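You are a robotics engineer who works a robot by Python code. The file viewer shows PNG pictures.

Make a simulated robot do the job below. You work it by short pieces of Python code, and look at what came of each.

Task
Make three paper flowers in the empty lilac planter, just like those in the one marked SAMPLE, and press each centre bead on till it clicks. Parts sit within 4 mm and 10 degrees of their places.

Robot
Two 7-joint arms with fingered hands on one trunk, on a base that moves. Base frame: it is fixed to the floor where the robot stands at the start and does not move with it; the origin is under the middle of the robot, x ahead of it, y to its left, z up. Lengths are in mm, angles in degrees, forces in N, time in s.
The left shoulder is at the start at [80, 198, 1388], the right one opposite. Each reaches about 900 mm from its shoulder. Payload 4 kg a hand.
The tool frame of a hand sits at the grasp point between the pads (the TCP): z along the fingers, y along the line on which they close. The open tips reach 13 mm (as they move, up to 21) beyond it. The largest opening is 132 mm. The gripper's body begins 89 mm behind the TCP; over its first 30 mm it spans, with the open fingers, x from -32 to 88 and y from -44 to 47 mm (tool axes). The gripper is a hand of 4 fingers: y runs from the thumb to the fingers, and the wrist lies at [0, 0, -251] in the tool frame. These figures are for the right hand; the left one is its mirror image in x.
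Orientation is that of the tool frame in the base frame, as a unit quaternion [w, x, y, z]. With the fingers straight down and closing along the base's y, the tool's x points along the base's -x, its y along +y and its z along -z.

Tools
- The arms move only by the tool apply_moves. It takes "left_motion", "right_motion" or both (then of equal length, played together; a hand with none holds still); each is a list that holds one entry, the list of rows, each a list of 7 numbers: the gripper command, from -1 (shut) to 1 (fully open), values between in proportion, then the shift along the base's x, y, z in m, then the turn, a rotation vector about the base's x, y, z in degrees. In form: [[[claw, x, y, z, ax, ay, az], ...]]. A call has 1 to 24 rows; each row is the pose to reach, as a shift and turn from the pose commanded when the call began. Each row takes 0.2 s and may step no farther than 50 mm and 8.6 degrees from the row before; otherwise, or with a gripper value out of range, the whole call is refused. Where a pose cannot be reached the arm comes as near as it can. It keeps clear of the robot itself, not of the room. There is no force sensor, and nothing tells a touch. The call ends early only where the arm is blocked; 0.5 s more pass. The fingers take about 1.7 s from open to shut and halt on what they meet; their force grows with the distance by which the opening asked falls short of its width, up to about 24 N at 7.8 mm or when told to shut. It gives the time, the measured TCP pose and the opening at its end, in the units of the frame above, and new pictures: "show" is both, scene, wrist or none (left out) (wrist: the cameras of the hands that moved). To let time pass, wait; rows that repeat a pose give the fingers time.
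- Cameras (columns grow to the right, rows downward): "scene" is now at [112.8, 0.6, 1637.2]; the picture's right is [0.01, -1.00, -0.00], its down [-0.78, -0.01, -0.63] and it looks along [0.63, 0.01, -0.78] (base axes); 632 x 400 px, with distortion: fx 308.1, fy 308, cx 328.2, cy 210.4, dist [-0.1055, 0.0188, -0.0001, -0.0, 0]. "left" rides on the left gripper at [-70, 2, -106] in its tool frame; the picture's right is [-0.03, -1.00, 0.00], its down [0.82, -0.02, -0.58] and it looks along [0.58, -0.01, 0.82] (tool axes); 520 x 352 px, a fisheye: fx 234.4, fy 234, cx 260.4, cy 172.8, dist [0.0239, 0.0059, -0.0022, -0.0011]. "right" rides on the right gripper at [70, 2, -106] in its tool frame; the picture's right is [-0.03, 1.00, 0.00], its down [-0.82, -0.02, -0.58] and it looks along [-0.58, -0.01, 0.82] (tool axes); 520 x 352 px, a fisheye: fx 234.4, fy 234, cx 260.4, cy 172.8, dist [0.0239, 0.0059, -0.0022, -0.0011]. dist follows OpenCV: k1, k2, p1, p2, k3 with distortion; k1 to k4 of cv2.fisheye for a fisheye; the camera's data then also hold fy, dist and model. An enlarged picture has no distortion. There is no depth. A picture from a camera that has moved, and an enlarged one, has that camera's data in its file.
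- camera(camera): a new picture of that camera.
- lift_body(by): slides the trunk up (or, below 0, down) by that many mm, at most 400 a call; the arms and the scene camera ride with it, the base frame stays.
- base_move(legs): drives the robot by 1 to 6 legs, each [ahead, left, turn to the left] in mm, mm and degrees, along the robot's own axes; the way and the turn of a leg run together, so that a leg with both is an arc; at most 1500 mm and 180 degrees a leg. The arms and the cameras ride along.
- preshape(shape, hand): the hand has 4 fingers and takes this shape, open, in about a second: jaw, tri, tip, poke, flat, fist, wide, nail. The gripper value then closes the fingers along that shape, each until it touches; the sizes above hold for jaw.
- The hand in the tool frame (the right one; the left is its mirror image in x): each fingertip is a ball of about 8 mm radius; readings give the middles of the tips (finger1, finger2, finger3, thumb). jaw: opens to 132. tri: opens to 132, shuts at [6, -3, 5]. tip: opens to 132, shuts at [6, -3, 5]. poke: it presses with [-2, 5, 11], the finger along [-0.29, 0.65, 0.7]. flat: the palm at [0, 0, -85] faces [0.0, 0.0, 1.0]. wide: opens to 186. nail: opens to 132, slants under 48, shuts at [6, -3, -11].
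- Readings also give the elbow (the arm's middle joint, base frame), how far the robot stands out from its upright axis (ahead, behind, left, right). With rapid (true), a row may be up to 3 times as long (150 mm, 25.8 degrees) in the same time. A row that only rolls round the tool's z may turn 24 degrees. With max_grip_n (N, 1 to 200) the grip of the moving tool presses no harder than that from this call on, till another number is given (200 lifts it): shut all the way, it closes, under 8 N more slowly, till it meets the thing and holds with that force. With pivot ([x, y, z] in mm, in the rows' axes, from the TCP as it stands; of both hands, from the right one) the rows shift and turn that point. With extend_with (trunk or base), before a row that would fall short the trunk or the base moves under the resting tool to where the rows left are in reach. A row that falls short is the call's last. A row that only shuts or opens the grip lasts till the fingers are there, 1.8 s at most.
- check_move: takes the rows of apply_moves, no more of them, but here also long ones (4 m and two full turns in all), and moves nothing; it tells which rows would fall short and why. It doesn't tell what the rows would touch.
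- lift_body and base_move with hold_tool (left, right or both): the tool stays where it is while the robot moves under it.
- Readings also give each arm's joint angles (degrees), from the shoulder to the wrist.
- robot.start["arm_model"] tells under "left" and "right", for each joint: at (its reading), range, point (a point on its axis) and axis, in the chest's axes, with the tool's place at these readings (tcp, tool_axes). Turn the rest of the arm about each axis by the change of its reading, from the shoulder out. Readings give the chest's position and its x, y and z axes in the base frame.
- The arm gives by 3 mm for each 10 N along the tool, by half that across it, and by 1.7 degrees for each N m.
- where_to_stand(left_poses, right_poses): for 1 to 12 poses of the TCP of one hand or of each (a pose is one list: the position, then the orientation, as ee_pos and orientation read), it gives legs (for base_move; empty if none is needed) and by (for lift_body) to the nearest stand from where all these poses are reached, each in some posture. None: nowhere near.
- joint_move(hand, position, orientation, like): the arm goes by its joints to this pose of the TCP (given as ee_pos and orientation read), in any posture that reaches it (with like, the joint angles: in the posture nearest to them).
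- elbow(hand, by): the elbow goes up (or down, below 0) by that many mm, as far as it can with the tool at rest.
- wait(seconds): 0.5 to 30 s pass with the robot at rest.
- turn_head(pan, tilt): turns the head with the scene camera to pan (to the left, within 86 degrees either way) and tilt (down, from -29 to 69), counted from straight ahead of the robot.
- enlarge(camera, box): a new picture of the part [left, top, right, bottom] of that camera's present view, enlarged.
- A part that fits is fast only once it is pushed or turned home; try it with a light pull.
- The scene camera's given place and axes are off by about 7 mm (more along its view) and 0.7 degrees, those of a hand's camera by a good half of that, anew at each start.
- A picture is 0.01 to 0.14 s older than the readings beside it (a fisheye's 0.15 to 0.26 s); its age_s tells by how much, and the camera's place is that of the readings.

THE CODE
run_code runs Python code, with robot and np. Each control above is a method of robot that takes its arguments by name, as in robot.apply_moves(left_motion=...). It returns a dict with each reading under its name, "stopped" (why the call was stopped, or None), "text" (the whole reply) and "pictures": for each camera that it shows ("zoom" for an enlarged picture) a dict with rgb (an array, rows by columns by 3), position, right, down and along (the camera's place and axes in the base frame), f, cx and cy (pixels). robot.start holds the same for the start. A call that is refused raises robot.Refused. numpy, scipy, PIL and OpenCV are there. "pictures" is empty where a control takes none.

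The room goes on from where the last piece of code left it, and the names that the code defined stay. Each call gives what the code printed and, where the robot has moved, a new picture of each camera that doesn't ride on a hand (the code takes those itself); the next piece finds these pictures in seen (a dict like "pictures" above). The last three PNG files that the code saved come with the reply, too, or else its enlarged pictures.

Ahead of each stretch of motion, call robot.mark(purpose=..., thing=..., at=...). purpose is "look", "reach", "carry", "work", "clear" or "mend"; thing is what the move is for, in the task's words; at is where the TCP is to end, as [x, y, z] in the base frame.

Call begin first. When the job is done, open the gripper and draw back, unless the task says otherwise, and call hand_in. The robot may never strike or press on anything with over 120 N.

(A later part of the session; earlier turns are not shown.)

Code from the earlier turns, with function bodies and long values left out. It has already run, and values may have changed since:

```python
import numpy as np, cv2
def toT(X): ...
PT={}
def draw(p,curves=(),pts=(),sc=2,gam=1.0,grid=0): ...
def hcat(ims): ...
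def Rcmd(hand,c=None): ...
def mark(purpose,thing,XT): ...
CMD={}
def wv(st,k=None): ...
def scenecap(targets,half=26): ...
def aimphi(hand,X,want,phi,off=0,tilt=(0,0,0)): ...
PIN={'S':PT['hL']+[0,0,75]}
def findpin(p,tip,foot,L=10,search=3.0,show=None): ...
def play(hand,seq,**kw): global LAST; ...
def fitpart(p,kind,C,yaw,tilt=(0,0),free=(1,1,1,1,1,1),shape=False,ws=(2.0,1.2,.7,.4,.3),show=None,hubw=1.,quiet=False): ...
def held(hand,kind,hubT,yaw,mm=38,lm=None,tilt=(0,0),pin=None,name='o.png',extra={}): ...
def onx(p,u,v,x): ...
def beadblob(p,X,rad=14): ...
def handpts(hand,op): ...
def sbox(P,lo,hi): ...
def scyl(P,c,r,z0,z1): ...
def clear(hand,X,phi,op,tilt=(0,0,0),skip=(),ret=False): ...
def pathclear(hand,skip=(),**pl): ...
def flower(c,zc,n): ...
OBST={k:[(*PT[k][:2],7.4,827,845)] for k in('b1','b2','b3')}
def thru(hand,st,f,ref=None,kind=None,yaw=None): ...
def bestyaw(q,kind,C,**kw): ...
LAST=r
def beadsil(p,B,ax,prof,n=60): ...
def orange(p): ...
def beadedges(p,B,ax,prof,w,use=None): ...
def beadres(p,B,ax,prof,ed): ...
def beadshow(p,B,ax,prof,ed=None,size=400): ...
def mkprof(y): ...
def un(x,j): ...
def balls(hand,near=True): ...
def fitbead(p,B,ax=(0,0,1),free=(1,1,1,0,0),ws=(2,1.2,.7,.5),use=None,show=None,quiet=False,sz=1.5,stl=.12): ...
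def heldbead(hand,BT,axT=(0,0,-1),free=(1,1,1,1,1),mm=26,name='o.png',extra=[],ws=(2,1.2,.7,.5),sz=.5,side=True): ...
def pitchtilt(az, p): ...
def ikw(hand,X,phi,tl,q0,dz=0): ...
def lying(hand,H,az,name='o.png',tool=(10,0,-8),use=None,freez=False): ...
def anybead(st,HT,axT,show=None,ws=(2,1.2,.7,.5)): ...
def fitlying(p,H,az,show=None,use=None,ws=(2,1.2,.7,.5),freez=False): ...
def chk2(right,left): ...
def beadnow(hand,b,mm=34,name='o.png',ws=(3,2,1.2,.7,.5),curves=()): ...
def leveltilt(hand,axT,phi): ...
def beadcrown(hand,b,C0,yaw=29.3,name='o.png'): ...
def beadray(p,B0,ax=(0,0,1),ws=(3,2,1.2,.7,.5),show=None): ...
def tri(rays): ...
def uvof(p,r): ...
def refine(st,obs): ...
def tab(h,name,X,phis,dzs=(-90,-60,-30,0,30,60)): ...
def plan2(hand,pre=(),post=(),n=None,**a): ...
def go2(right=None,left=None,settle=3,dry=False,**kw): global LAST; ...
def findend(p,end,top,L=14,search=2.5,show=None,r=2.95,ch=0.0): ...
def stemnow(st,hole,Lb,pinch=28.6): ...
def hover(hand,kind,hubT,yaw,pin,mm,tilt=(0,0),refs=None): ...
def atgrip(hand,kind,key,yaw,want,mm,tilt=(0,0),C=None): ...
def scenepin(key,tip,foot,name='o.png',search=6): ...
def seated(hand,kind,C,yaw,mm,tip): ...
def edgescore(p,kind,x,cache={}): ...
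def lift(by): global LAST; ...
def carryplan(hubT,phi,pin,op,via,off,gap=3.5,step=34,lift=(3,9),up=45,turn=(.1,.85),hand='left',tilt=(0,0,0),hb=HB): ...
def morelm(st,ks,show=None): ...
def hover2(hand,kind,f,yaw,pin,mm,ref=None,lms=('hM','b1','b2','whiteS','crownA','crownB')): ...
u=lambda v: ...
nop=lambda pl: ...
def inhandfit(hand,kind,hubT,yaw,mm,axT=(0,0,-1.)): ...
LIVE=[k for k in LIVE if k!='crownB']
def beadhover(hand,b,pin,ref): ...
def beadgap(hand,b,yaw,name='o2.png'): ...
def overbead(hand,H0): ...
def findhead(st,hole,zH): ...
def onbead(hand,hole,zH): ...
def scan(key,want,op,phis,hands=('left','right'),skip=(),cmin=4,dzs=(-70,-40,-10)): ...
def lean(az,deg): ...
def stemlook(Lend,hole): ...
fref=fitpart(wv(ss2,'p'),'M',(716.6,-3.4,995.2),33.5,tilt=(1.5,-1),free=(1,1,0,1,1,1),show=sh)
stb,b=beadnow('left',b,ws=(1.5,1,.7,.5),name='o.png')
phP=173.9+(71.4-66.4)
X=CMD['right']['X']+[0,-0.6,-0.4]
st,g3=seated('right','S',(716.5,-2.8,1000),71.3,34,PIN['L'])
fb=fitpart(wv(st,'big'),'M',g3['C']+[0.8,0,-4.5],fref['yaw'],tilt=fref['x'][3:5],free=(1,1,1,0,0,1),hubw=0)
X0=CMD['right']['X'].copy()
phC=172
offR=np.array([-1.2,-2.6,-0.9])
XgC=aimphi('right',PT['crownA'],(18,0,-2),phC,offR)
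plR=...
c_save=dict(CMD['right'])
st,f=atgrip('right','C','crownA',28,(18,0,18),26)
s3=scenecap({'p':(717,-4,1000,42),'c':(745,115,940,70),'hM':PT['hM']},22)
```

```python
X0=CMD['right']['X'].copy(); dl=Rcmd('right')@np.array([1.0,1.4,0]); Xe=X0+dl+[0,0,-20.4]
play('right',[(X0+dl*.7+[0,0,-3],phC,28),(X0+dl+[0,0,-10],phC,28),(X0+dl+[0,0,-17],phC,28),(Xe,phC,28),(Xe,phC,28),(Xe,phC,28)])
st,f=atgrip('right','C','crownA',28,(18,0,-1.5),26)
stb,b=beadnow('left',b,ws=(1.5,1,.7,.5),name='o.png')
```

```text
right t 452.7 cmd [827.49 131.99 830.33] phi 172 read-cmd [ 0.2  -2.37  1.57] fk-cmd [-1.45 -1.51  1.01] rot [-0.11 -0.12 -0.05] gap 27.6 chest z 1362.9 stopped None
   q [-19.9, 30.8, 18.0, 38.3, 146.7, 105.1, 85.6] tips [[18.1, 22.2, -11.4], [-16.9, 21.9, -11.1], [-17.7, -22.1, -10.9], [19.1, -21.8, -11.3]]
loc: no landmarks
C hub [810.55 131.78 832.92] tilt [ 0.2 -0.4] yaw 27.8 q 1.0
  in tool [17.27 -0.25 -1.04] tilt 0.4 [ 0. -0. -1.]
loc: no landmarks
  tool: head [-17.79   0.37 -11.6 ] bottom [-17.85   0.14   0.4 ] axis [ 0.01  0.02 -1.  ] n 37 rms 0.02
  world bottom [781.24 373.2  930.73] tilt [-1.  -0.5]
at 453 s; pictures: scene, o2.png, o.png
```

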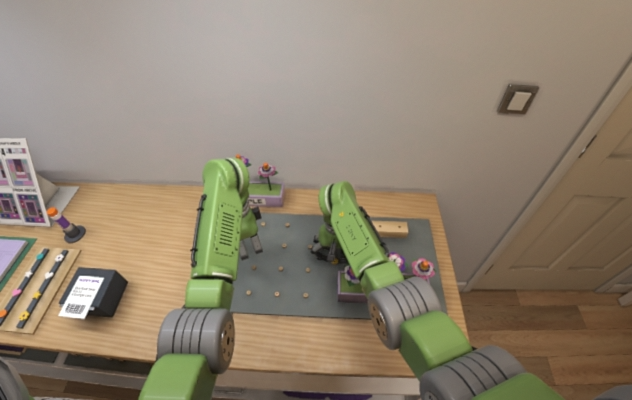

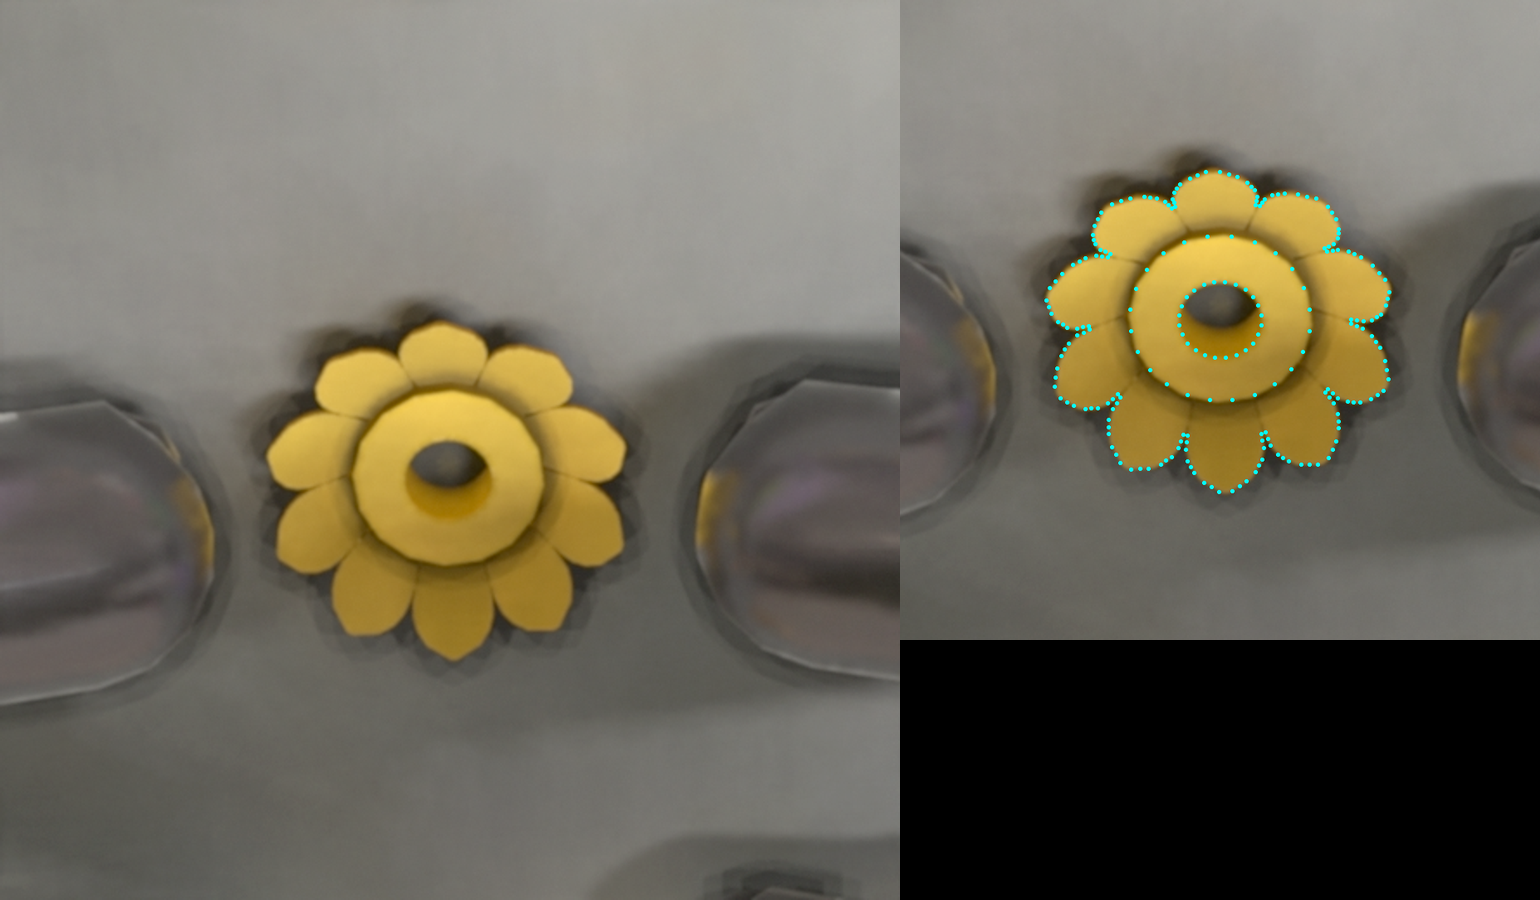

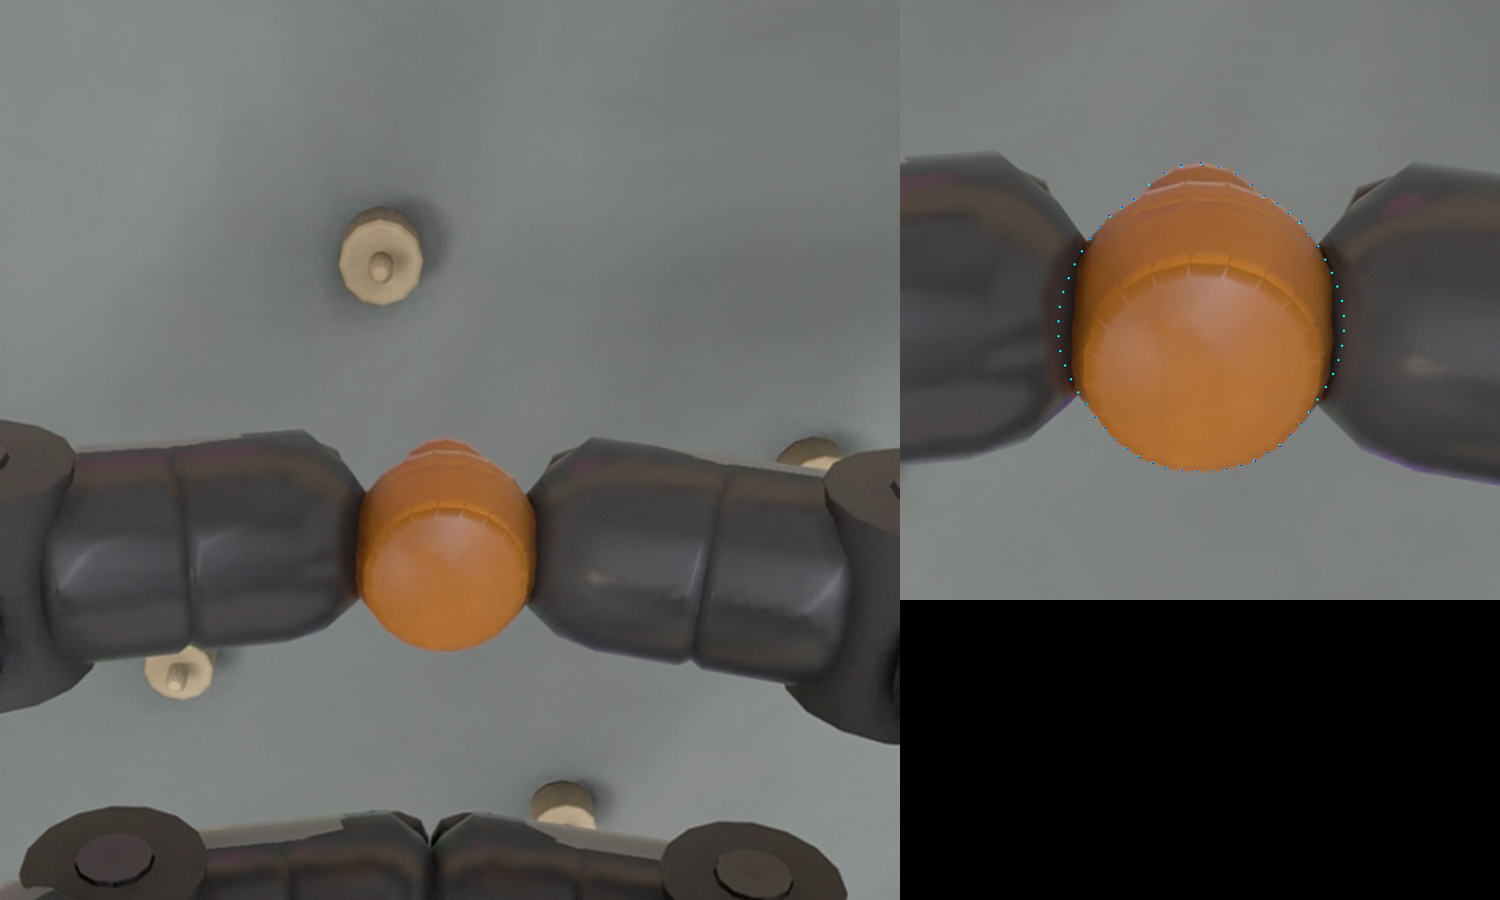

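```python
X=CMD['right']['X']+Rcmd('right')@np.array([-0.7,-0.2,1.0])
play('right',[(X,phC,28),(X,phC,26),(X,phC,8)],max_grip_n=3)
st,f=inhandfit('right','C',(18,0,-2),27.8,26)
```

```text
right t 454.5 cmd [828.16 131.69 829.33] phi 172 read-cmd [-0.97 -2.85  0.97] fk-cmd [-0.41 -1.32  1.33] rot [-0.11 -0.12 -0.05] gap 12.0 chest z 1362.9 stopped None
   q [-19.8, 31.5, 17.4, 37.8, 147.0, 104.5, 85.9] tips [[17.7, 13.3, -11.4], [-17.2, 9.9, -12.5], [-18.2, -10.7, -11.9], [18.3, -15.7, -10.4]]
loc: no landmarks
C hub [808.96 129.97 832.73] tilt [ 0.5 -0.3] yaw 27.4 q 0.86
  in tool [18.2  -1.43 -2.46] tilt 0.6 [ 0.   -0.01 -1.  ]
at 455 s; pictures: scene, o2.png
```

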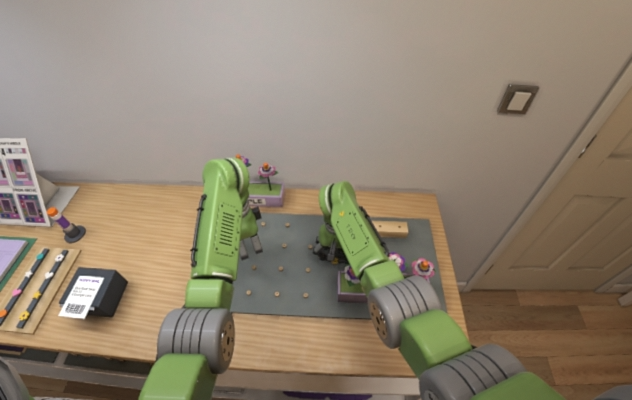

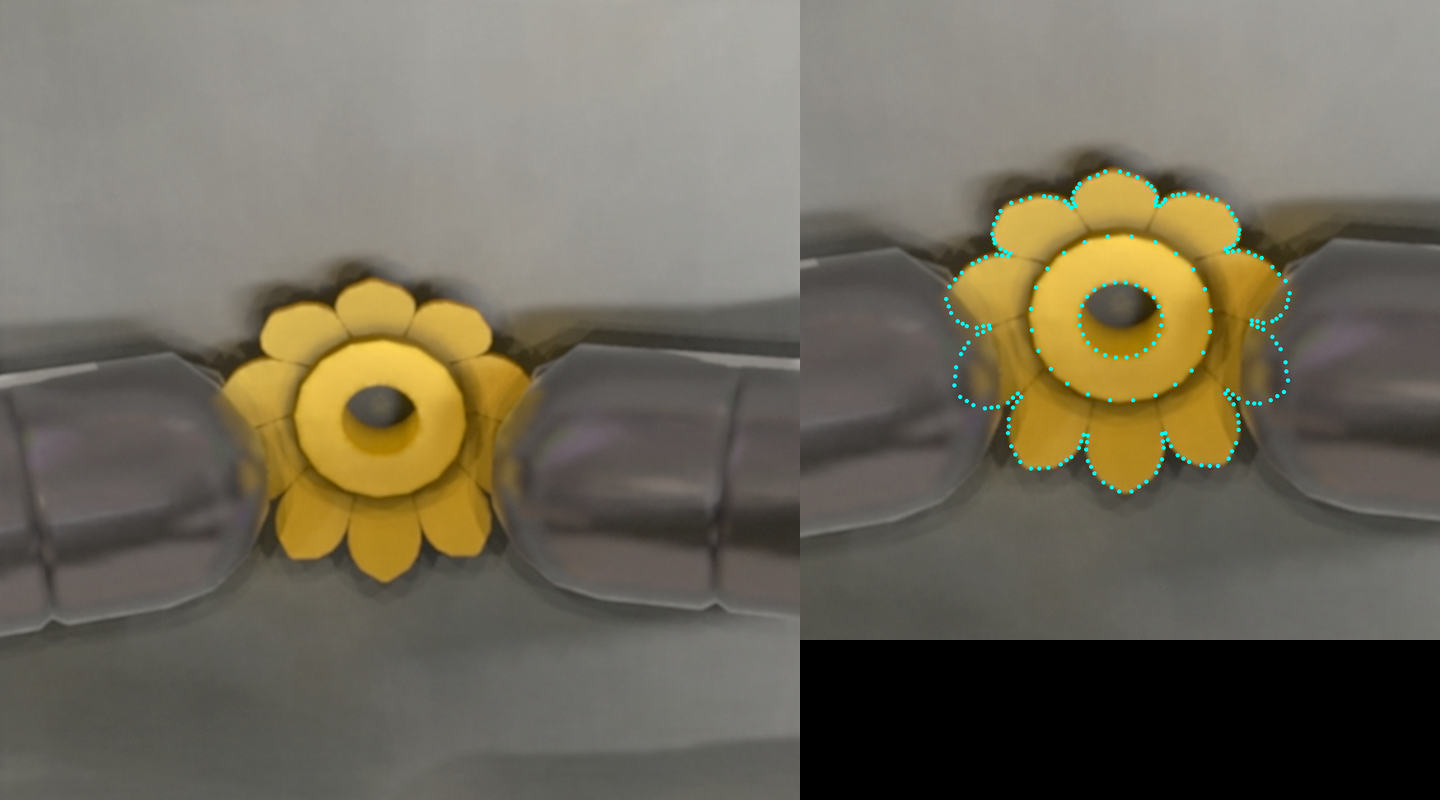

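```python
mark('carry','yellow crown',(735,-1,1005))
X=CMD['right']['X'].copy()
play('right',[(X+[0,0,d],phC,8) for d in(1.5,4,8)])
st,f=inhandfit('right','C',f['hubT'],27.4,26,axT=f['axT'])
s3=scenecap({'p':(717,-4,1000,36),'bM':(718.75,-80.58,985,16)},22); sh=[]
o,d,n=beadray(wv(s3,'bM'),(718.75,-80.58,975.4),show=sh); Hm=o+d*(987.4-o[2])/d[2]; print('medium bead seen at',Hm.round(2))
fS=fitpart(wv(s3,'p'),'S',(716.3,-3.8,999.7),70.8,tilt=(1.5,-1.1),free=(1,1,0,0,0,0),hubw=0,show=sh)
fM=fitpart(wv(s3,'p'),'M',(717.5,-3.7,995.2),33.4,tilt=(1.2,-1.8),free=(1,1,0,0,0,0),hubw=0,show=sh)
hcat([i.resize((500,500)) for i in sh]).save('o.png')
```

```text
right t 455.4 cmd [828.16 131.69 837.33] phi 172 read-cmd [-0.41 -2.27 -0.73] fk-cmd [-0.61 -0.89 -0.21] rot [-0.21 -0.25 -0.05] gap 11.1 chest z 1362.9 stopped None
   q [-19.9, 30.6, 18.7, 38.7, 146.1, 106.2, 85.1] tips [[17.4, 13.0, -10.2], [-17.2, 9.9, -12.5], [-17.6, -9.8, -11.2], [18.3, -15.7, -10.4]]
loc: no landmarks
C hub [809.67 130.44 837.81] tilt [-0.9  0.1] yaw 27.4 q 0.84
  in tool [18.04 -1.52 -1.27] tilt 0.8 [-0.    0.01 -1.  ]
medium bead seen at [718.26 -80.12 987.4 ]
S hub [715.81  -4.69 999.7 ] tilt [ 1.5 -1.1] yaw 70.8 q 0.58
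M hub [716.77  -4.12 995.2 ] tilt [ 1.2 -1.8] yaw 33.4 q 0.85
at 455 s; pictures: scene, o2.png, o.png
```

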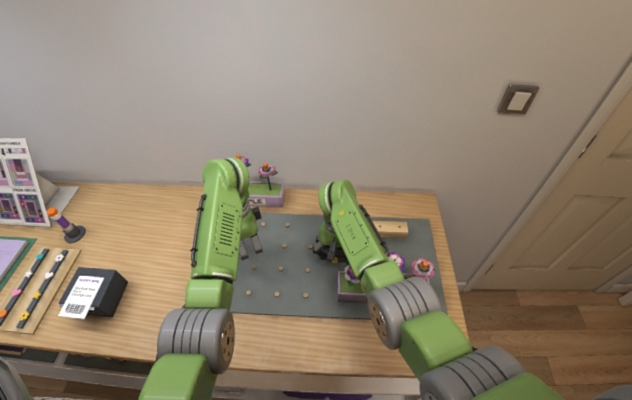

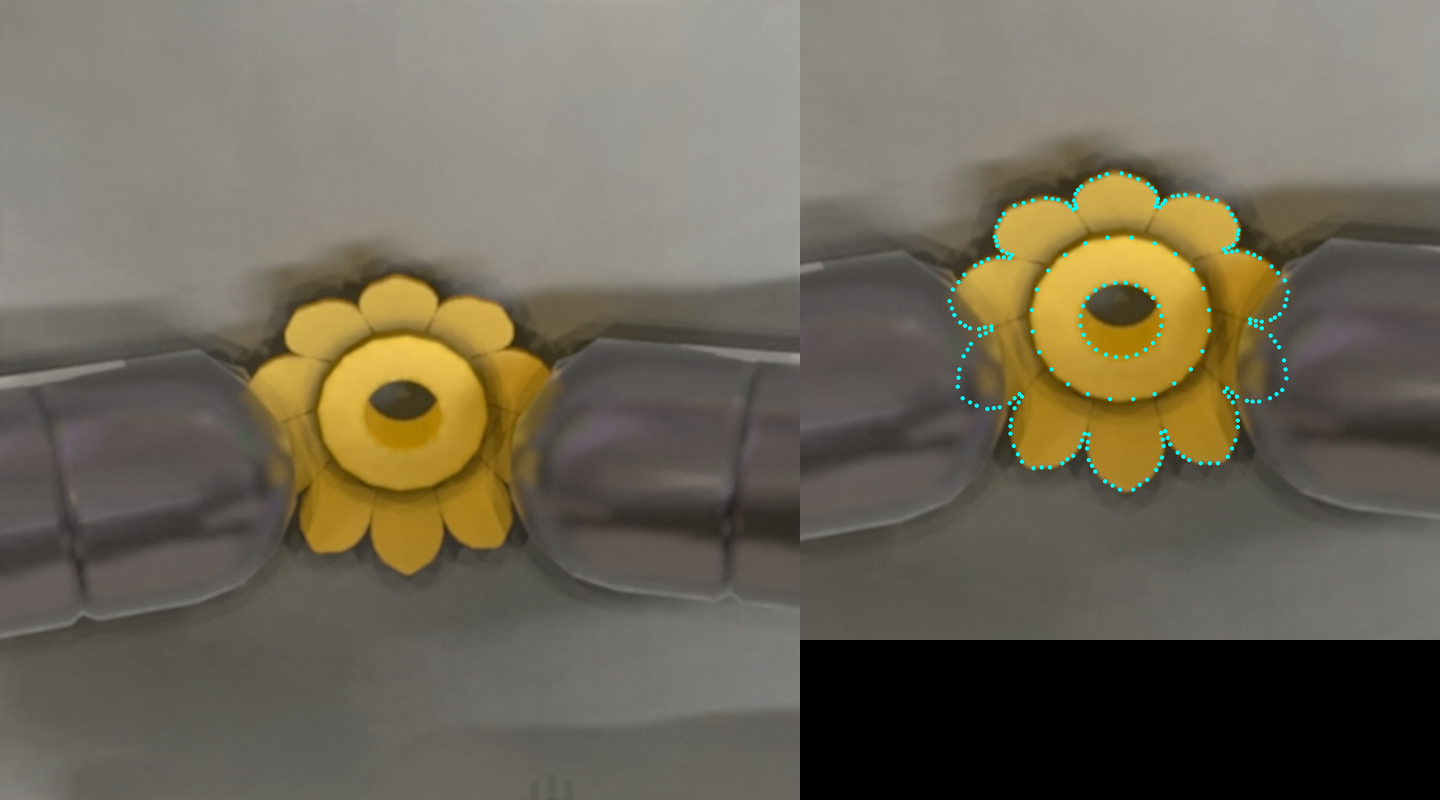

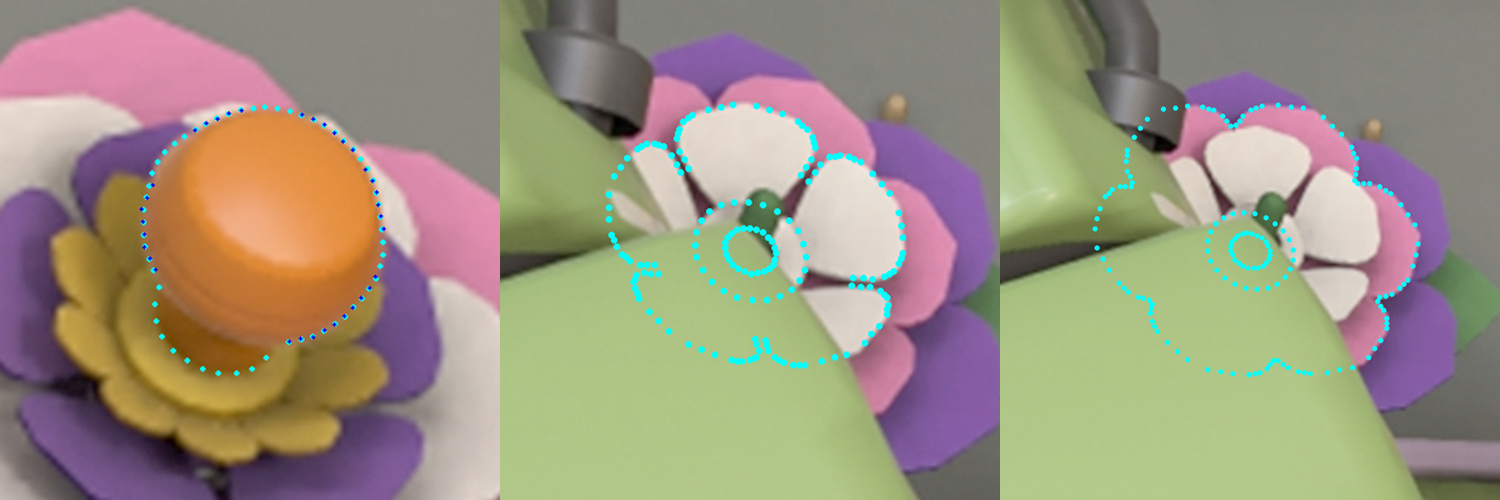

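```python
sh=[]; r_,Xp=findpin(wv(s3,'p'),(715.5,-4.5,1011.7),(719.1,0,877),L=5,show=sh); sh[0].save('o.png')
cor=np.array([718.75,-80.58,987.4])-Hm
PIN['L']=Xp+cor; fref=dict(fS,C=fS['C']+cor,kind='S'); print(PIN['L'],fref['C'])
OBST.pop('crownA',None)
phP=172+(29.5-27.4); tlP=np.array([1.5,-1.2,0]); offP=np.array([-1.0,-2.8,-0.4])
X0=CMD['right']['X']
plR,Xv=carryplan(f['hubT'],phP,PIN['L'],8,[X0+[10,8,140],(815,105,1035),(760,28,1040)],offP,hand='right',step=30,lift=(6,),up=45,tilt=tlP); print(Xv)
```

```text
pin [ 715.26   -4.37 1011.7 ] q 0.93 dr -0.06
[ 715.75   -4.83 1011.7 ] [716.3   -5.15 999.7 ]
14 rows; [(13.7, 'flS', 'body', [828.0, 132.0, 841.0]), (16.7, 'flT', 'finger', [735.0, -2.0, 1024.0]), (37.5, 'peg2', 'finger', [828.0, 132.0, 841.0]), (40.1, 'planter', 'finger', [828.0, 132.0, 841.0])]
17 rows every row is in reach
right 
[ 734.87   -2.34 1019.01]
at 455 s; pictures: scene, o.png
```

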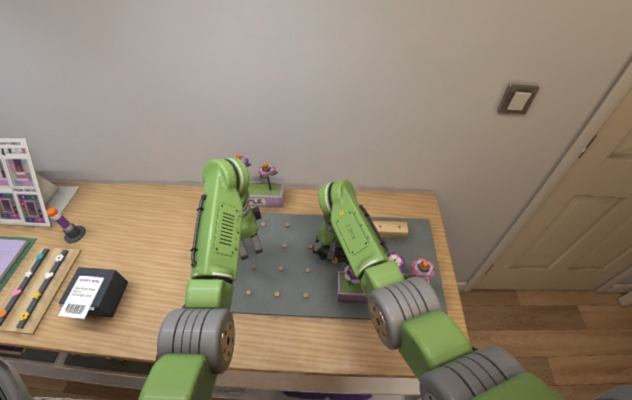

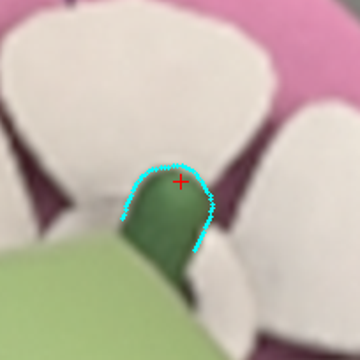

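```python
go2(right=plR,settle=4)
stf,f2=inhandfit('right','C',f['hubT'],29.5,26,axT=f['axT'])
st,g=hover2('right','C',f2,29.5,PIN['L'],32,ref=fref,lms=('hM',))
fb=fitpart(wv(st,'big'),'S',fref['C'],fref['yaw'],tilt=fref['x'][3:5],free=(1,1,1,0,0,0),hubw=1); print('z-free: pin - bottom',(PIN['L']+fb['C']-fref['C']-g['bot']).round(2))
```

```text
right t 459.7 cmd [ 734.87   -2.34 1019.01] phi 174.1 read-cmd [-1.09 -4.38  0.09] fk-cmd [-2.35 -1.88  2.25] rot [-0.04  0.3   0.19] gap 11.0 chest z 1367.3 stopped None
   q [-6.2, -17.4, 85.0, 47.5, 118.7, 151.1, 40.8] tips [[17.4, 13.0, -10.2], [-17.2, 9.9, -12.5], [-17.6, -9.8, -11.2], [18.3, -15.7, -10.4]]
loc: no landmarks
C hub [ 715.95   -6.64 1019.38] tilt [ 0.  -0.3] yaw 29.5 q 0.87
  in tool [17.74 -1.7  -0.59] tilt 1.6 [-0.01  0.03 -1.  ]
loc: no landmarks
[]
d [0. 0. 0. 0. 0. 0.] res []
true-cmd [-1.09 -4.38  0.09]
C hub [ 716.04   -6.66 1019.18] tilt [-0.3 -0.5] yaw 29.5 q 0.87
  in tool [17.65 -1.71 -0.38] tilt 1.9 [-0.    0.03 -1.  ]
  pin - hub bottom (landmarks) [-0.34  1.85 -3.18]
S hub [716.42  -5.03 999.7 ] tilt [ 1.5 -1.1] yaw 70.8 q 0.76
  pin - hub bottom (part below) [-0.21  1.97 -3.18]
S hub [ 716.3    -5.03 1000.02] tilt [ 1.5 -1.1] yaw 70.8 q 0.74
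z-free: pin - bottom [-0.33  1.97 -2.86]
at 460 s; pictures: scene, o2.png
```

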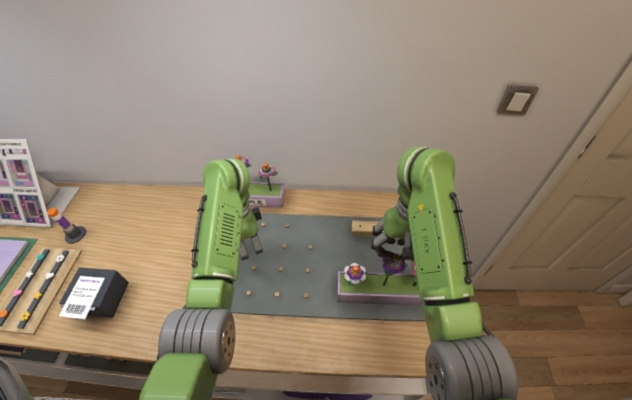

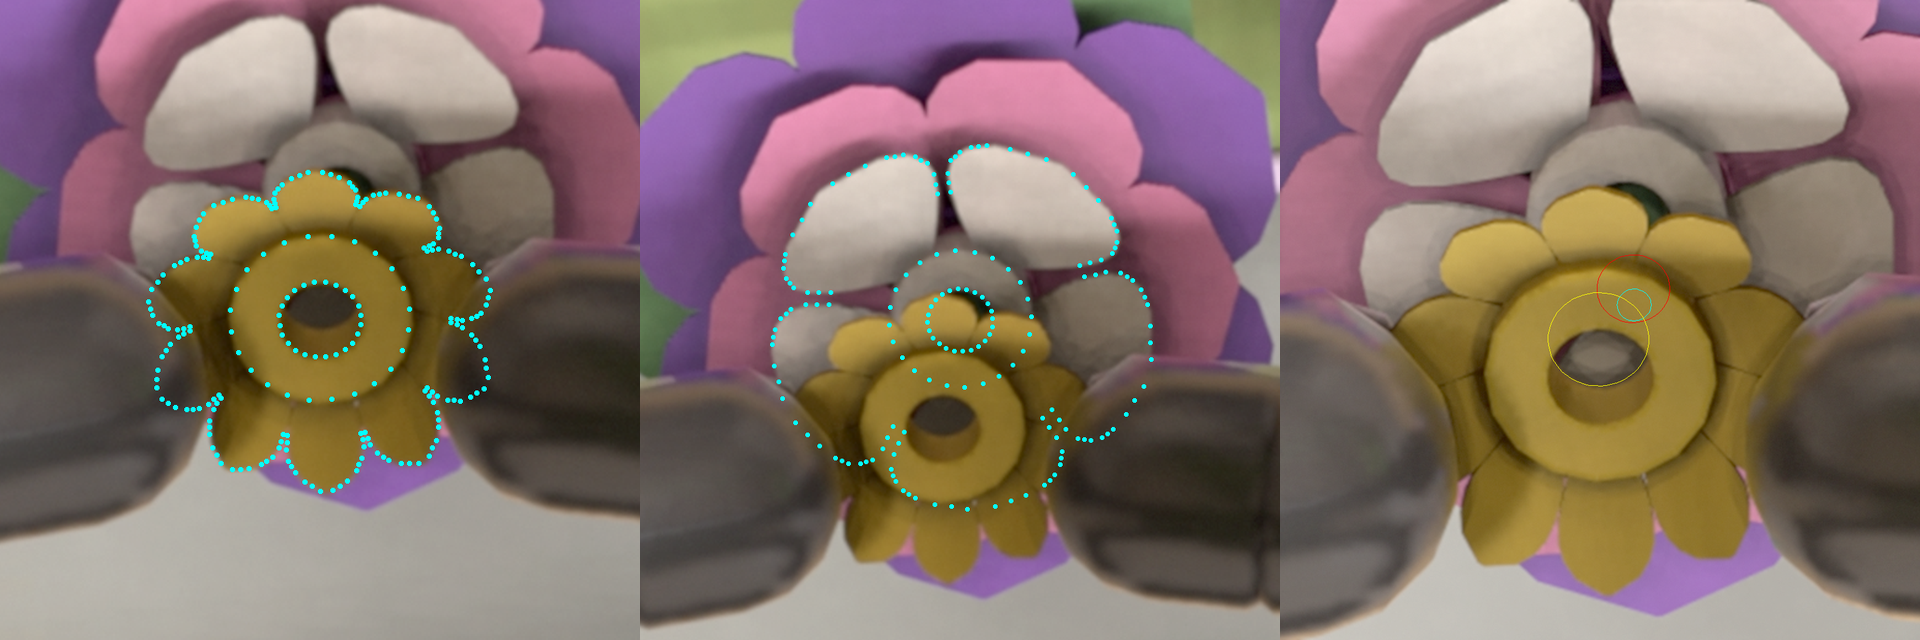

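```python
X=CMD['right']['X']+[-0.2,1.3,-1.5]
play('right',[(X+[0,0,0.8],phP,8),(X,phP,8),(X,phP,8),(X,phP,8)])
st,g=hover2('right','C',g,29.5,PIN['L'],32,ref=fref,lms=('hM',))
fb=fitpart(wv(st,'big'),'S',fref['C'],fref['yaw'],tilt=fref['x'][3:5],free=(1,1,1,0,0,0),hubw=1); print('z-free: pin - bottom',(PIN['L']+fb['C']-fref['C']-g['bot']).round(2))
```

```text
right t 460.6 cmd [ 734.67   -1.04 1017.51] phi 174.1 read-cmd [-1.25 -2.66  1.09] fk-cmd [-2.4  -2.02  3.02] rot [-0.04  0.3   0.19] gap 11.0 chest z 1367.4 stopped None
   q [-6.3, -17.4, 84.7, 47.8, 118.9, 151.0, 41.1] tips [[17.4, 13.0, -10.2], [-17.2, 9.9, -12.5], [-17.6, -9.8, -11.2], [18.3, -15.7, -10.4]]
loc: no landmarks
[]
d [0. 0. 0. 0. 0. 0.] res []
true-cmd [-1.25 -2.66  1.09]
C hub [ 715.58   -3.63 1018.83] tilt [-0.3 -0.2] yaw 29.5 q 0.87
  in tool [17.75 -1.71 -0.53] tilt 2.0 [-0.01  0.03 -1.  ]
  pin - hub bottom (landmarks) [ 0.15 -1.18 -2.83]
S hub [716.42  -3.3  999.7 ] tilt [ 1.5 -1.1] yaw 70.8 q 0.76
  pin - hub bottom (part below) [ 0.28  0.67 -2.83]
S hub [719.08  -4.44 991.46] tilt [ 1.5 -1.1] yaw 70.8 q 0.51
z-free: pin - bottom [  2.93  -0.47 -11.07]
at 461 s; pictures: scene, o2.png
```

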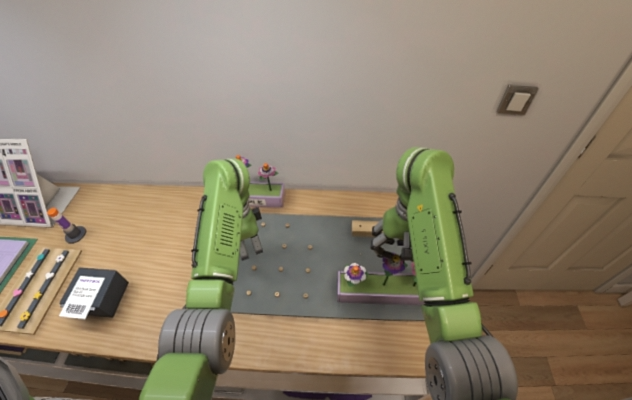

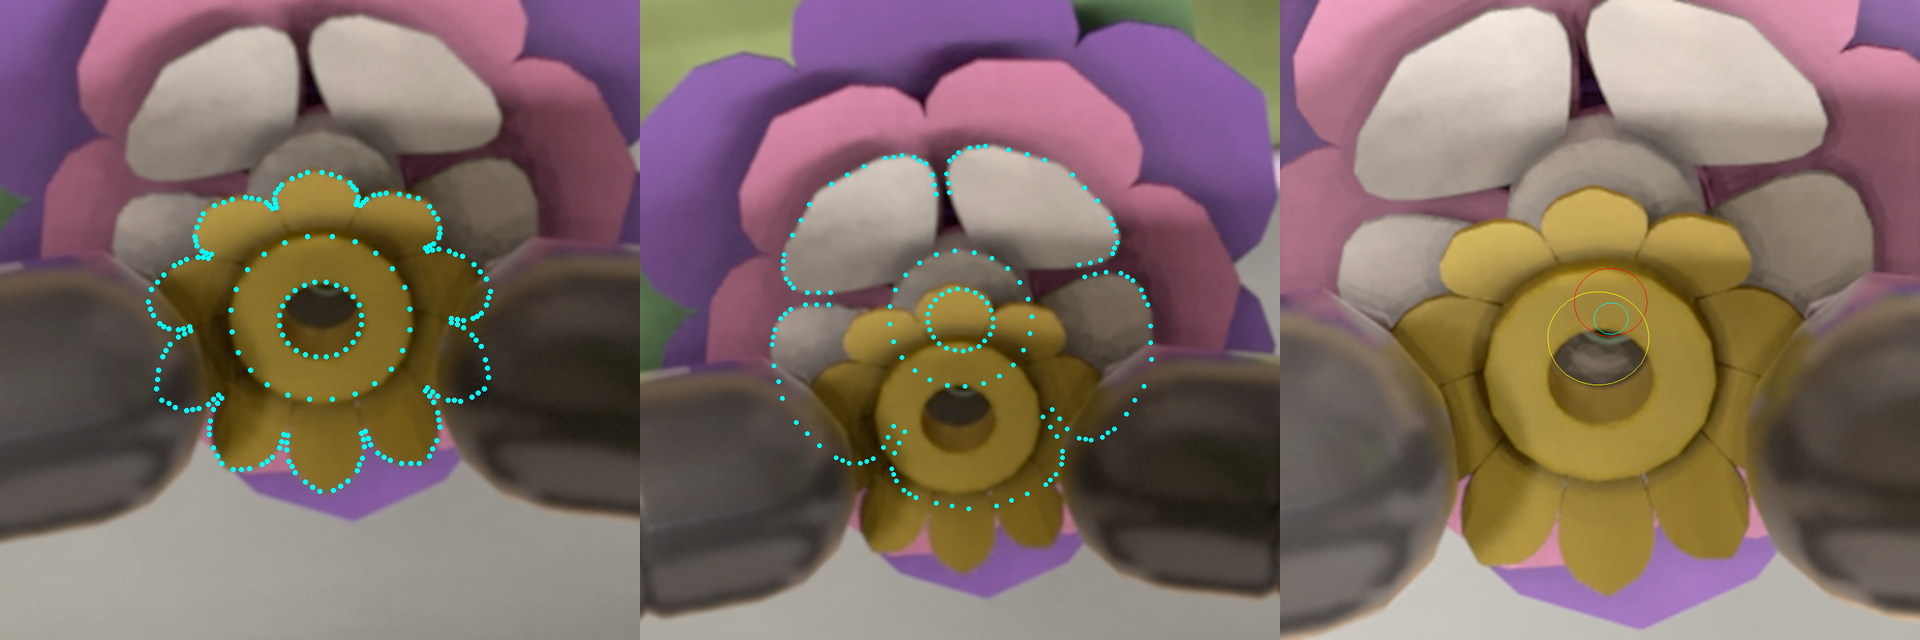

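```python
X=CMD['right']['X']+[0.0,0.55,0]
play('right',[(X+[0,0,d],phP,8) for d in(-0.4,-1.5,-3,-4.6,-6.2,-6.2)])
st,g2=hover2('right','C',g,29.5,PIN['L'],32,ref=fref,lms=('hM',))
```

```text
right t 462.1 cmd [ 734.67   -0.49 1011.31] phi 174.1 read-cmd [-0.74 -3.89  0.49] fk-cmd [-1.39 -2.61  3.09] rot [-0.01 -0.05  0.16] gap 11.0 chest z 1367.3 stopped None
   q [-6.3, -17.4, 82.8, 49.6, 120.0, 149.6, 42.3] tips [[17.4, 13.0, -10.2], [-17.2, 9.9, -12.5], [-17.6, -9.8, -11.2], [18.3, -15.7, -10.4]]
loc: no landmarks
[]
d [0. 0. 0. 0. 0. 0.] res []
true-cmd [-0.74 -3.89  0.49]
C hub [ 716.3    -4.32 1011.64] tilt [-0.2 -1.2] yaw 29.5 q 0.86
  in tool [17.55 -1.71 -0.22] tilt 1.7 [ 0.    0.03 -1.  ]
  pin - hub bottom (landmarks) [-0.65 -0.5   4.36]
S hub [716.2   -4.71 999.7 ] tilt [ 1.5 -1.1] yaw 70.8 q 0.8
  pin - hub bottom (part below) [-0.75 -0.07  4.36]
at 462 s; pictures: scene, o2.png
```

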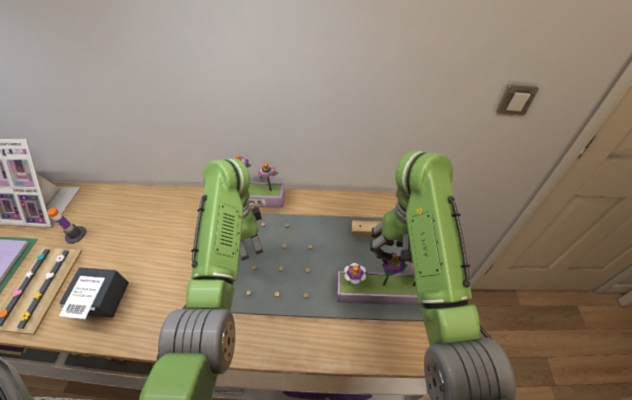

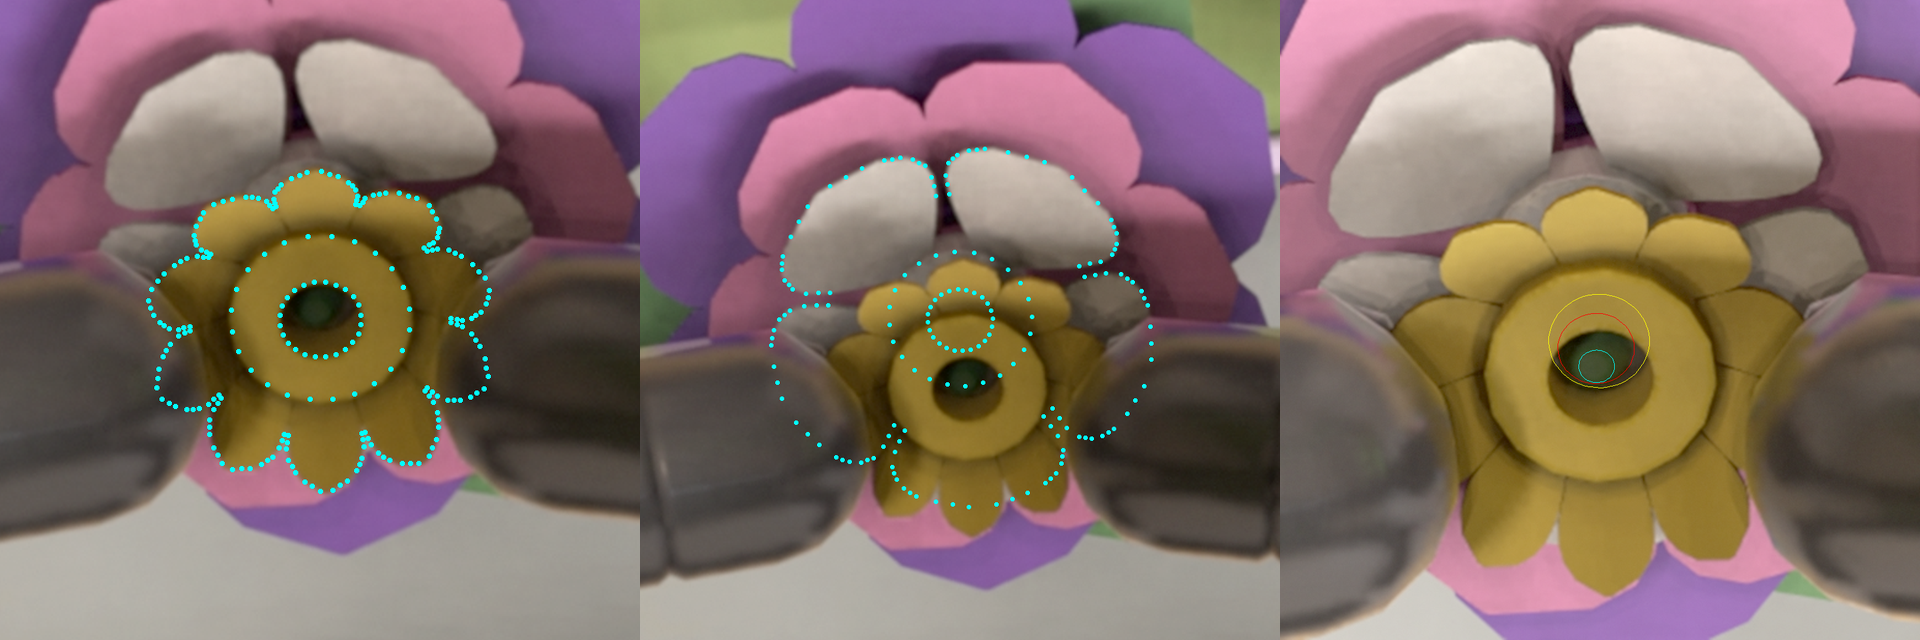

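```python
X0=CMD['right']['X'].copy(); Xe=X0+[-0.2,0,-6.3]
play('right',[(X0+(Xe-X0)*t,phP,8) for t in(.3,.7,1,1)])
st,g3=seated('right','C',(716.2,-4.5,1005.4),29.5,30,PIN['L'])
fb=fitpart(wv(st,'big'),'S',g3['C']+[0.2,-0.4,-5.5],fref['yaw'],tilt=fref['x'][3:5],free=(1,1,1,0,0,1),hubw=0); print('crown - white',(g3['C']-fb['C']).round(2))
```

```text
right t 463.0 cmd [ 734.47   -0.49 1005.01] phi 174.1 read-cmd [-0.4  -2.6  -0.21] fk-cmd [-1.87 -2.47  1.62] rot [-0.01 -0.05  0.05] gap 11.0 chest z 1367.3 stopped None
   q [-6.4, -17.4, 81.2, 50.6, 120.8, 148.5, 43.2] tips [[17.4, 13.0, -10.2], [-17.2, 9.9, -12.5], [-17.6, -9.8, -11.2], [18.3, -15.7, -10.4]]
loc: no landmarks
C hub [ 716.14   -2.99 1005.18] tilt [ 0.3 -1.1] yaw 29.4 q 0.85
  in tool [17.84 -1.71 -0.76] tilt 1.2 [-0.    0.02 -1.  ]
S hub [716.03  -2.86 999.  ] tilt [ 1.5 -1.1] yaw 70.6 q 0.8
crown - white [ 0.11 -0.13  6.17]
at 463 s; pictures: scene, o2.png
```

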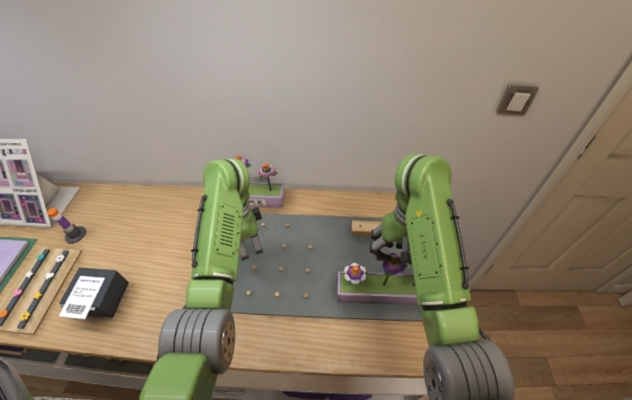

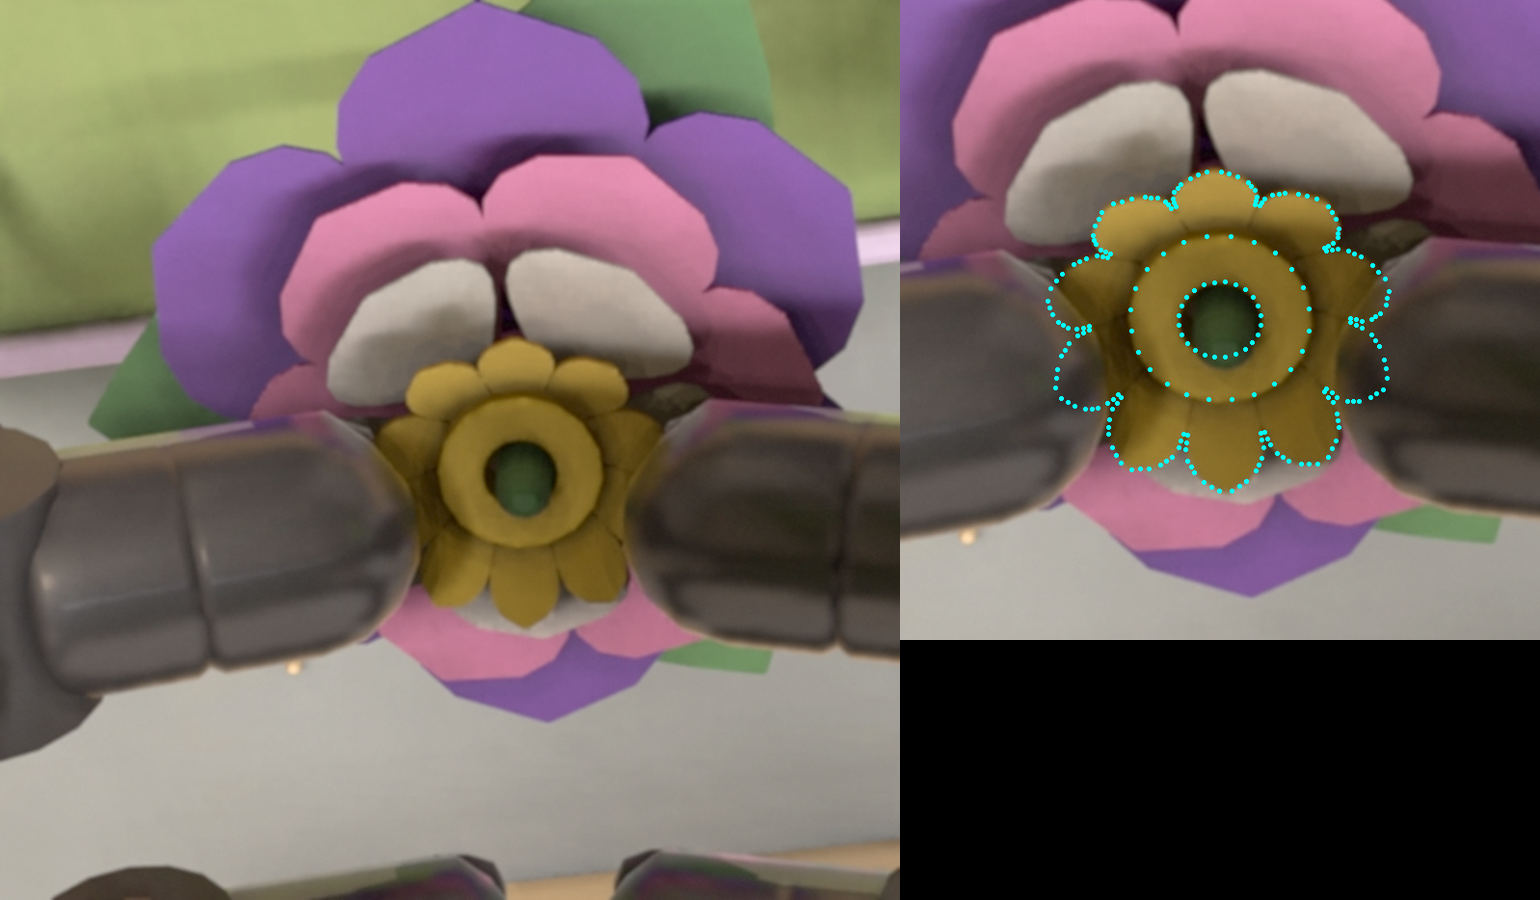

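```python
X=CMD['right']['X']+[0,-0.3,-0.6]
mark('clear','yellow crown',(690,-410,985))
play('right',[(X,phP,8),(X,phP,18),(X,phP,28)],max_grip_n=4)
st,g3=seated('right','C',(716.2,-3.8,1004.2),29.5,30,PIN['L'])
fb=fitpart(wv(st,'big'),'S',g3['C']+[0.1,-0.2,-4.5],fref['yaw'],tilt=fref['x'][3:5],free=(1,1,1,0,0,1),hubw=0); print('crown - white',(g3['C']-fb['C']).round(2))
OBST['flT']=flower((716.5,-4.5),982,5)
X0=CMD['right']['X'].copy()
plR=dict(pre=[(X0+[0,0,6],28),(X0+[0,0,18],28)],wps=[X0+[0,-5,34],(722,-150,1035),(690,-410,985)],phi=135,tilt=(0,0,0),step=42,rad=35,turn=(.25,1))
c_save=dict(CMD['right']); CMD['right']=dict(c_save,X=X0+[0,0,18]); pathclear('right',**nop(plR)); CMD['right']=c_save
go2(right=plR,dry=True)
```

```text
right t 464.7 cmd [ 734.47   -0.79 1004.41] phi 174.1 read-cmd [-0.23 -2.15  0.09] fk-cmd [-1.24 -1.92  2.78] rot [-0.01 -0.05  0.05] gap 26.0 chest z 1367.4 stopped None
   q [-6.4, -17.3, 81.1, 50.7, 120.9, 148.4, 43.3] tips [[18.0, 21.8, -11.0], [-17.7, 21.7, -11.0], [-18.0, -21.9, -10.4], [19.0, -21.9, -11.3]]
loc: no landmarks
C hub [ 716.02   -2.38 1004.51] tilt [ 1.8 -0.9] yaw 29.6 q 0.96
  in tool [18.18 -1.29 -0.39] tilt 0.5 [-0.01 -0.   -1.  ]
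S hub [ 715.93   -2.97 1000.5 ] tilt [ 1.5 -1.1] yaw 70.4 q 0.81
crown - white [0.08 0.59 4.01]
12 rows; [(23.5, 'flT', 'finger', [734.0, -3.0, 1027.0]), (48.5, 'flM', 'finger', [729.0, -68.0, 1037.0]), (83.9, 'flS', 'finger', [734.0, -3.0, 1027.0]), (148.0, 'planter', 'finger', [734.0, -3.0, 1027.0])]
14 rows every row is in reach
right
at 465 s; pictures: scene, o2.png
```

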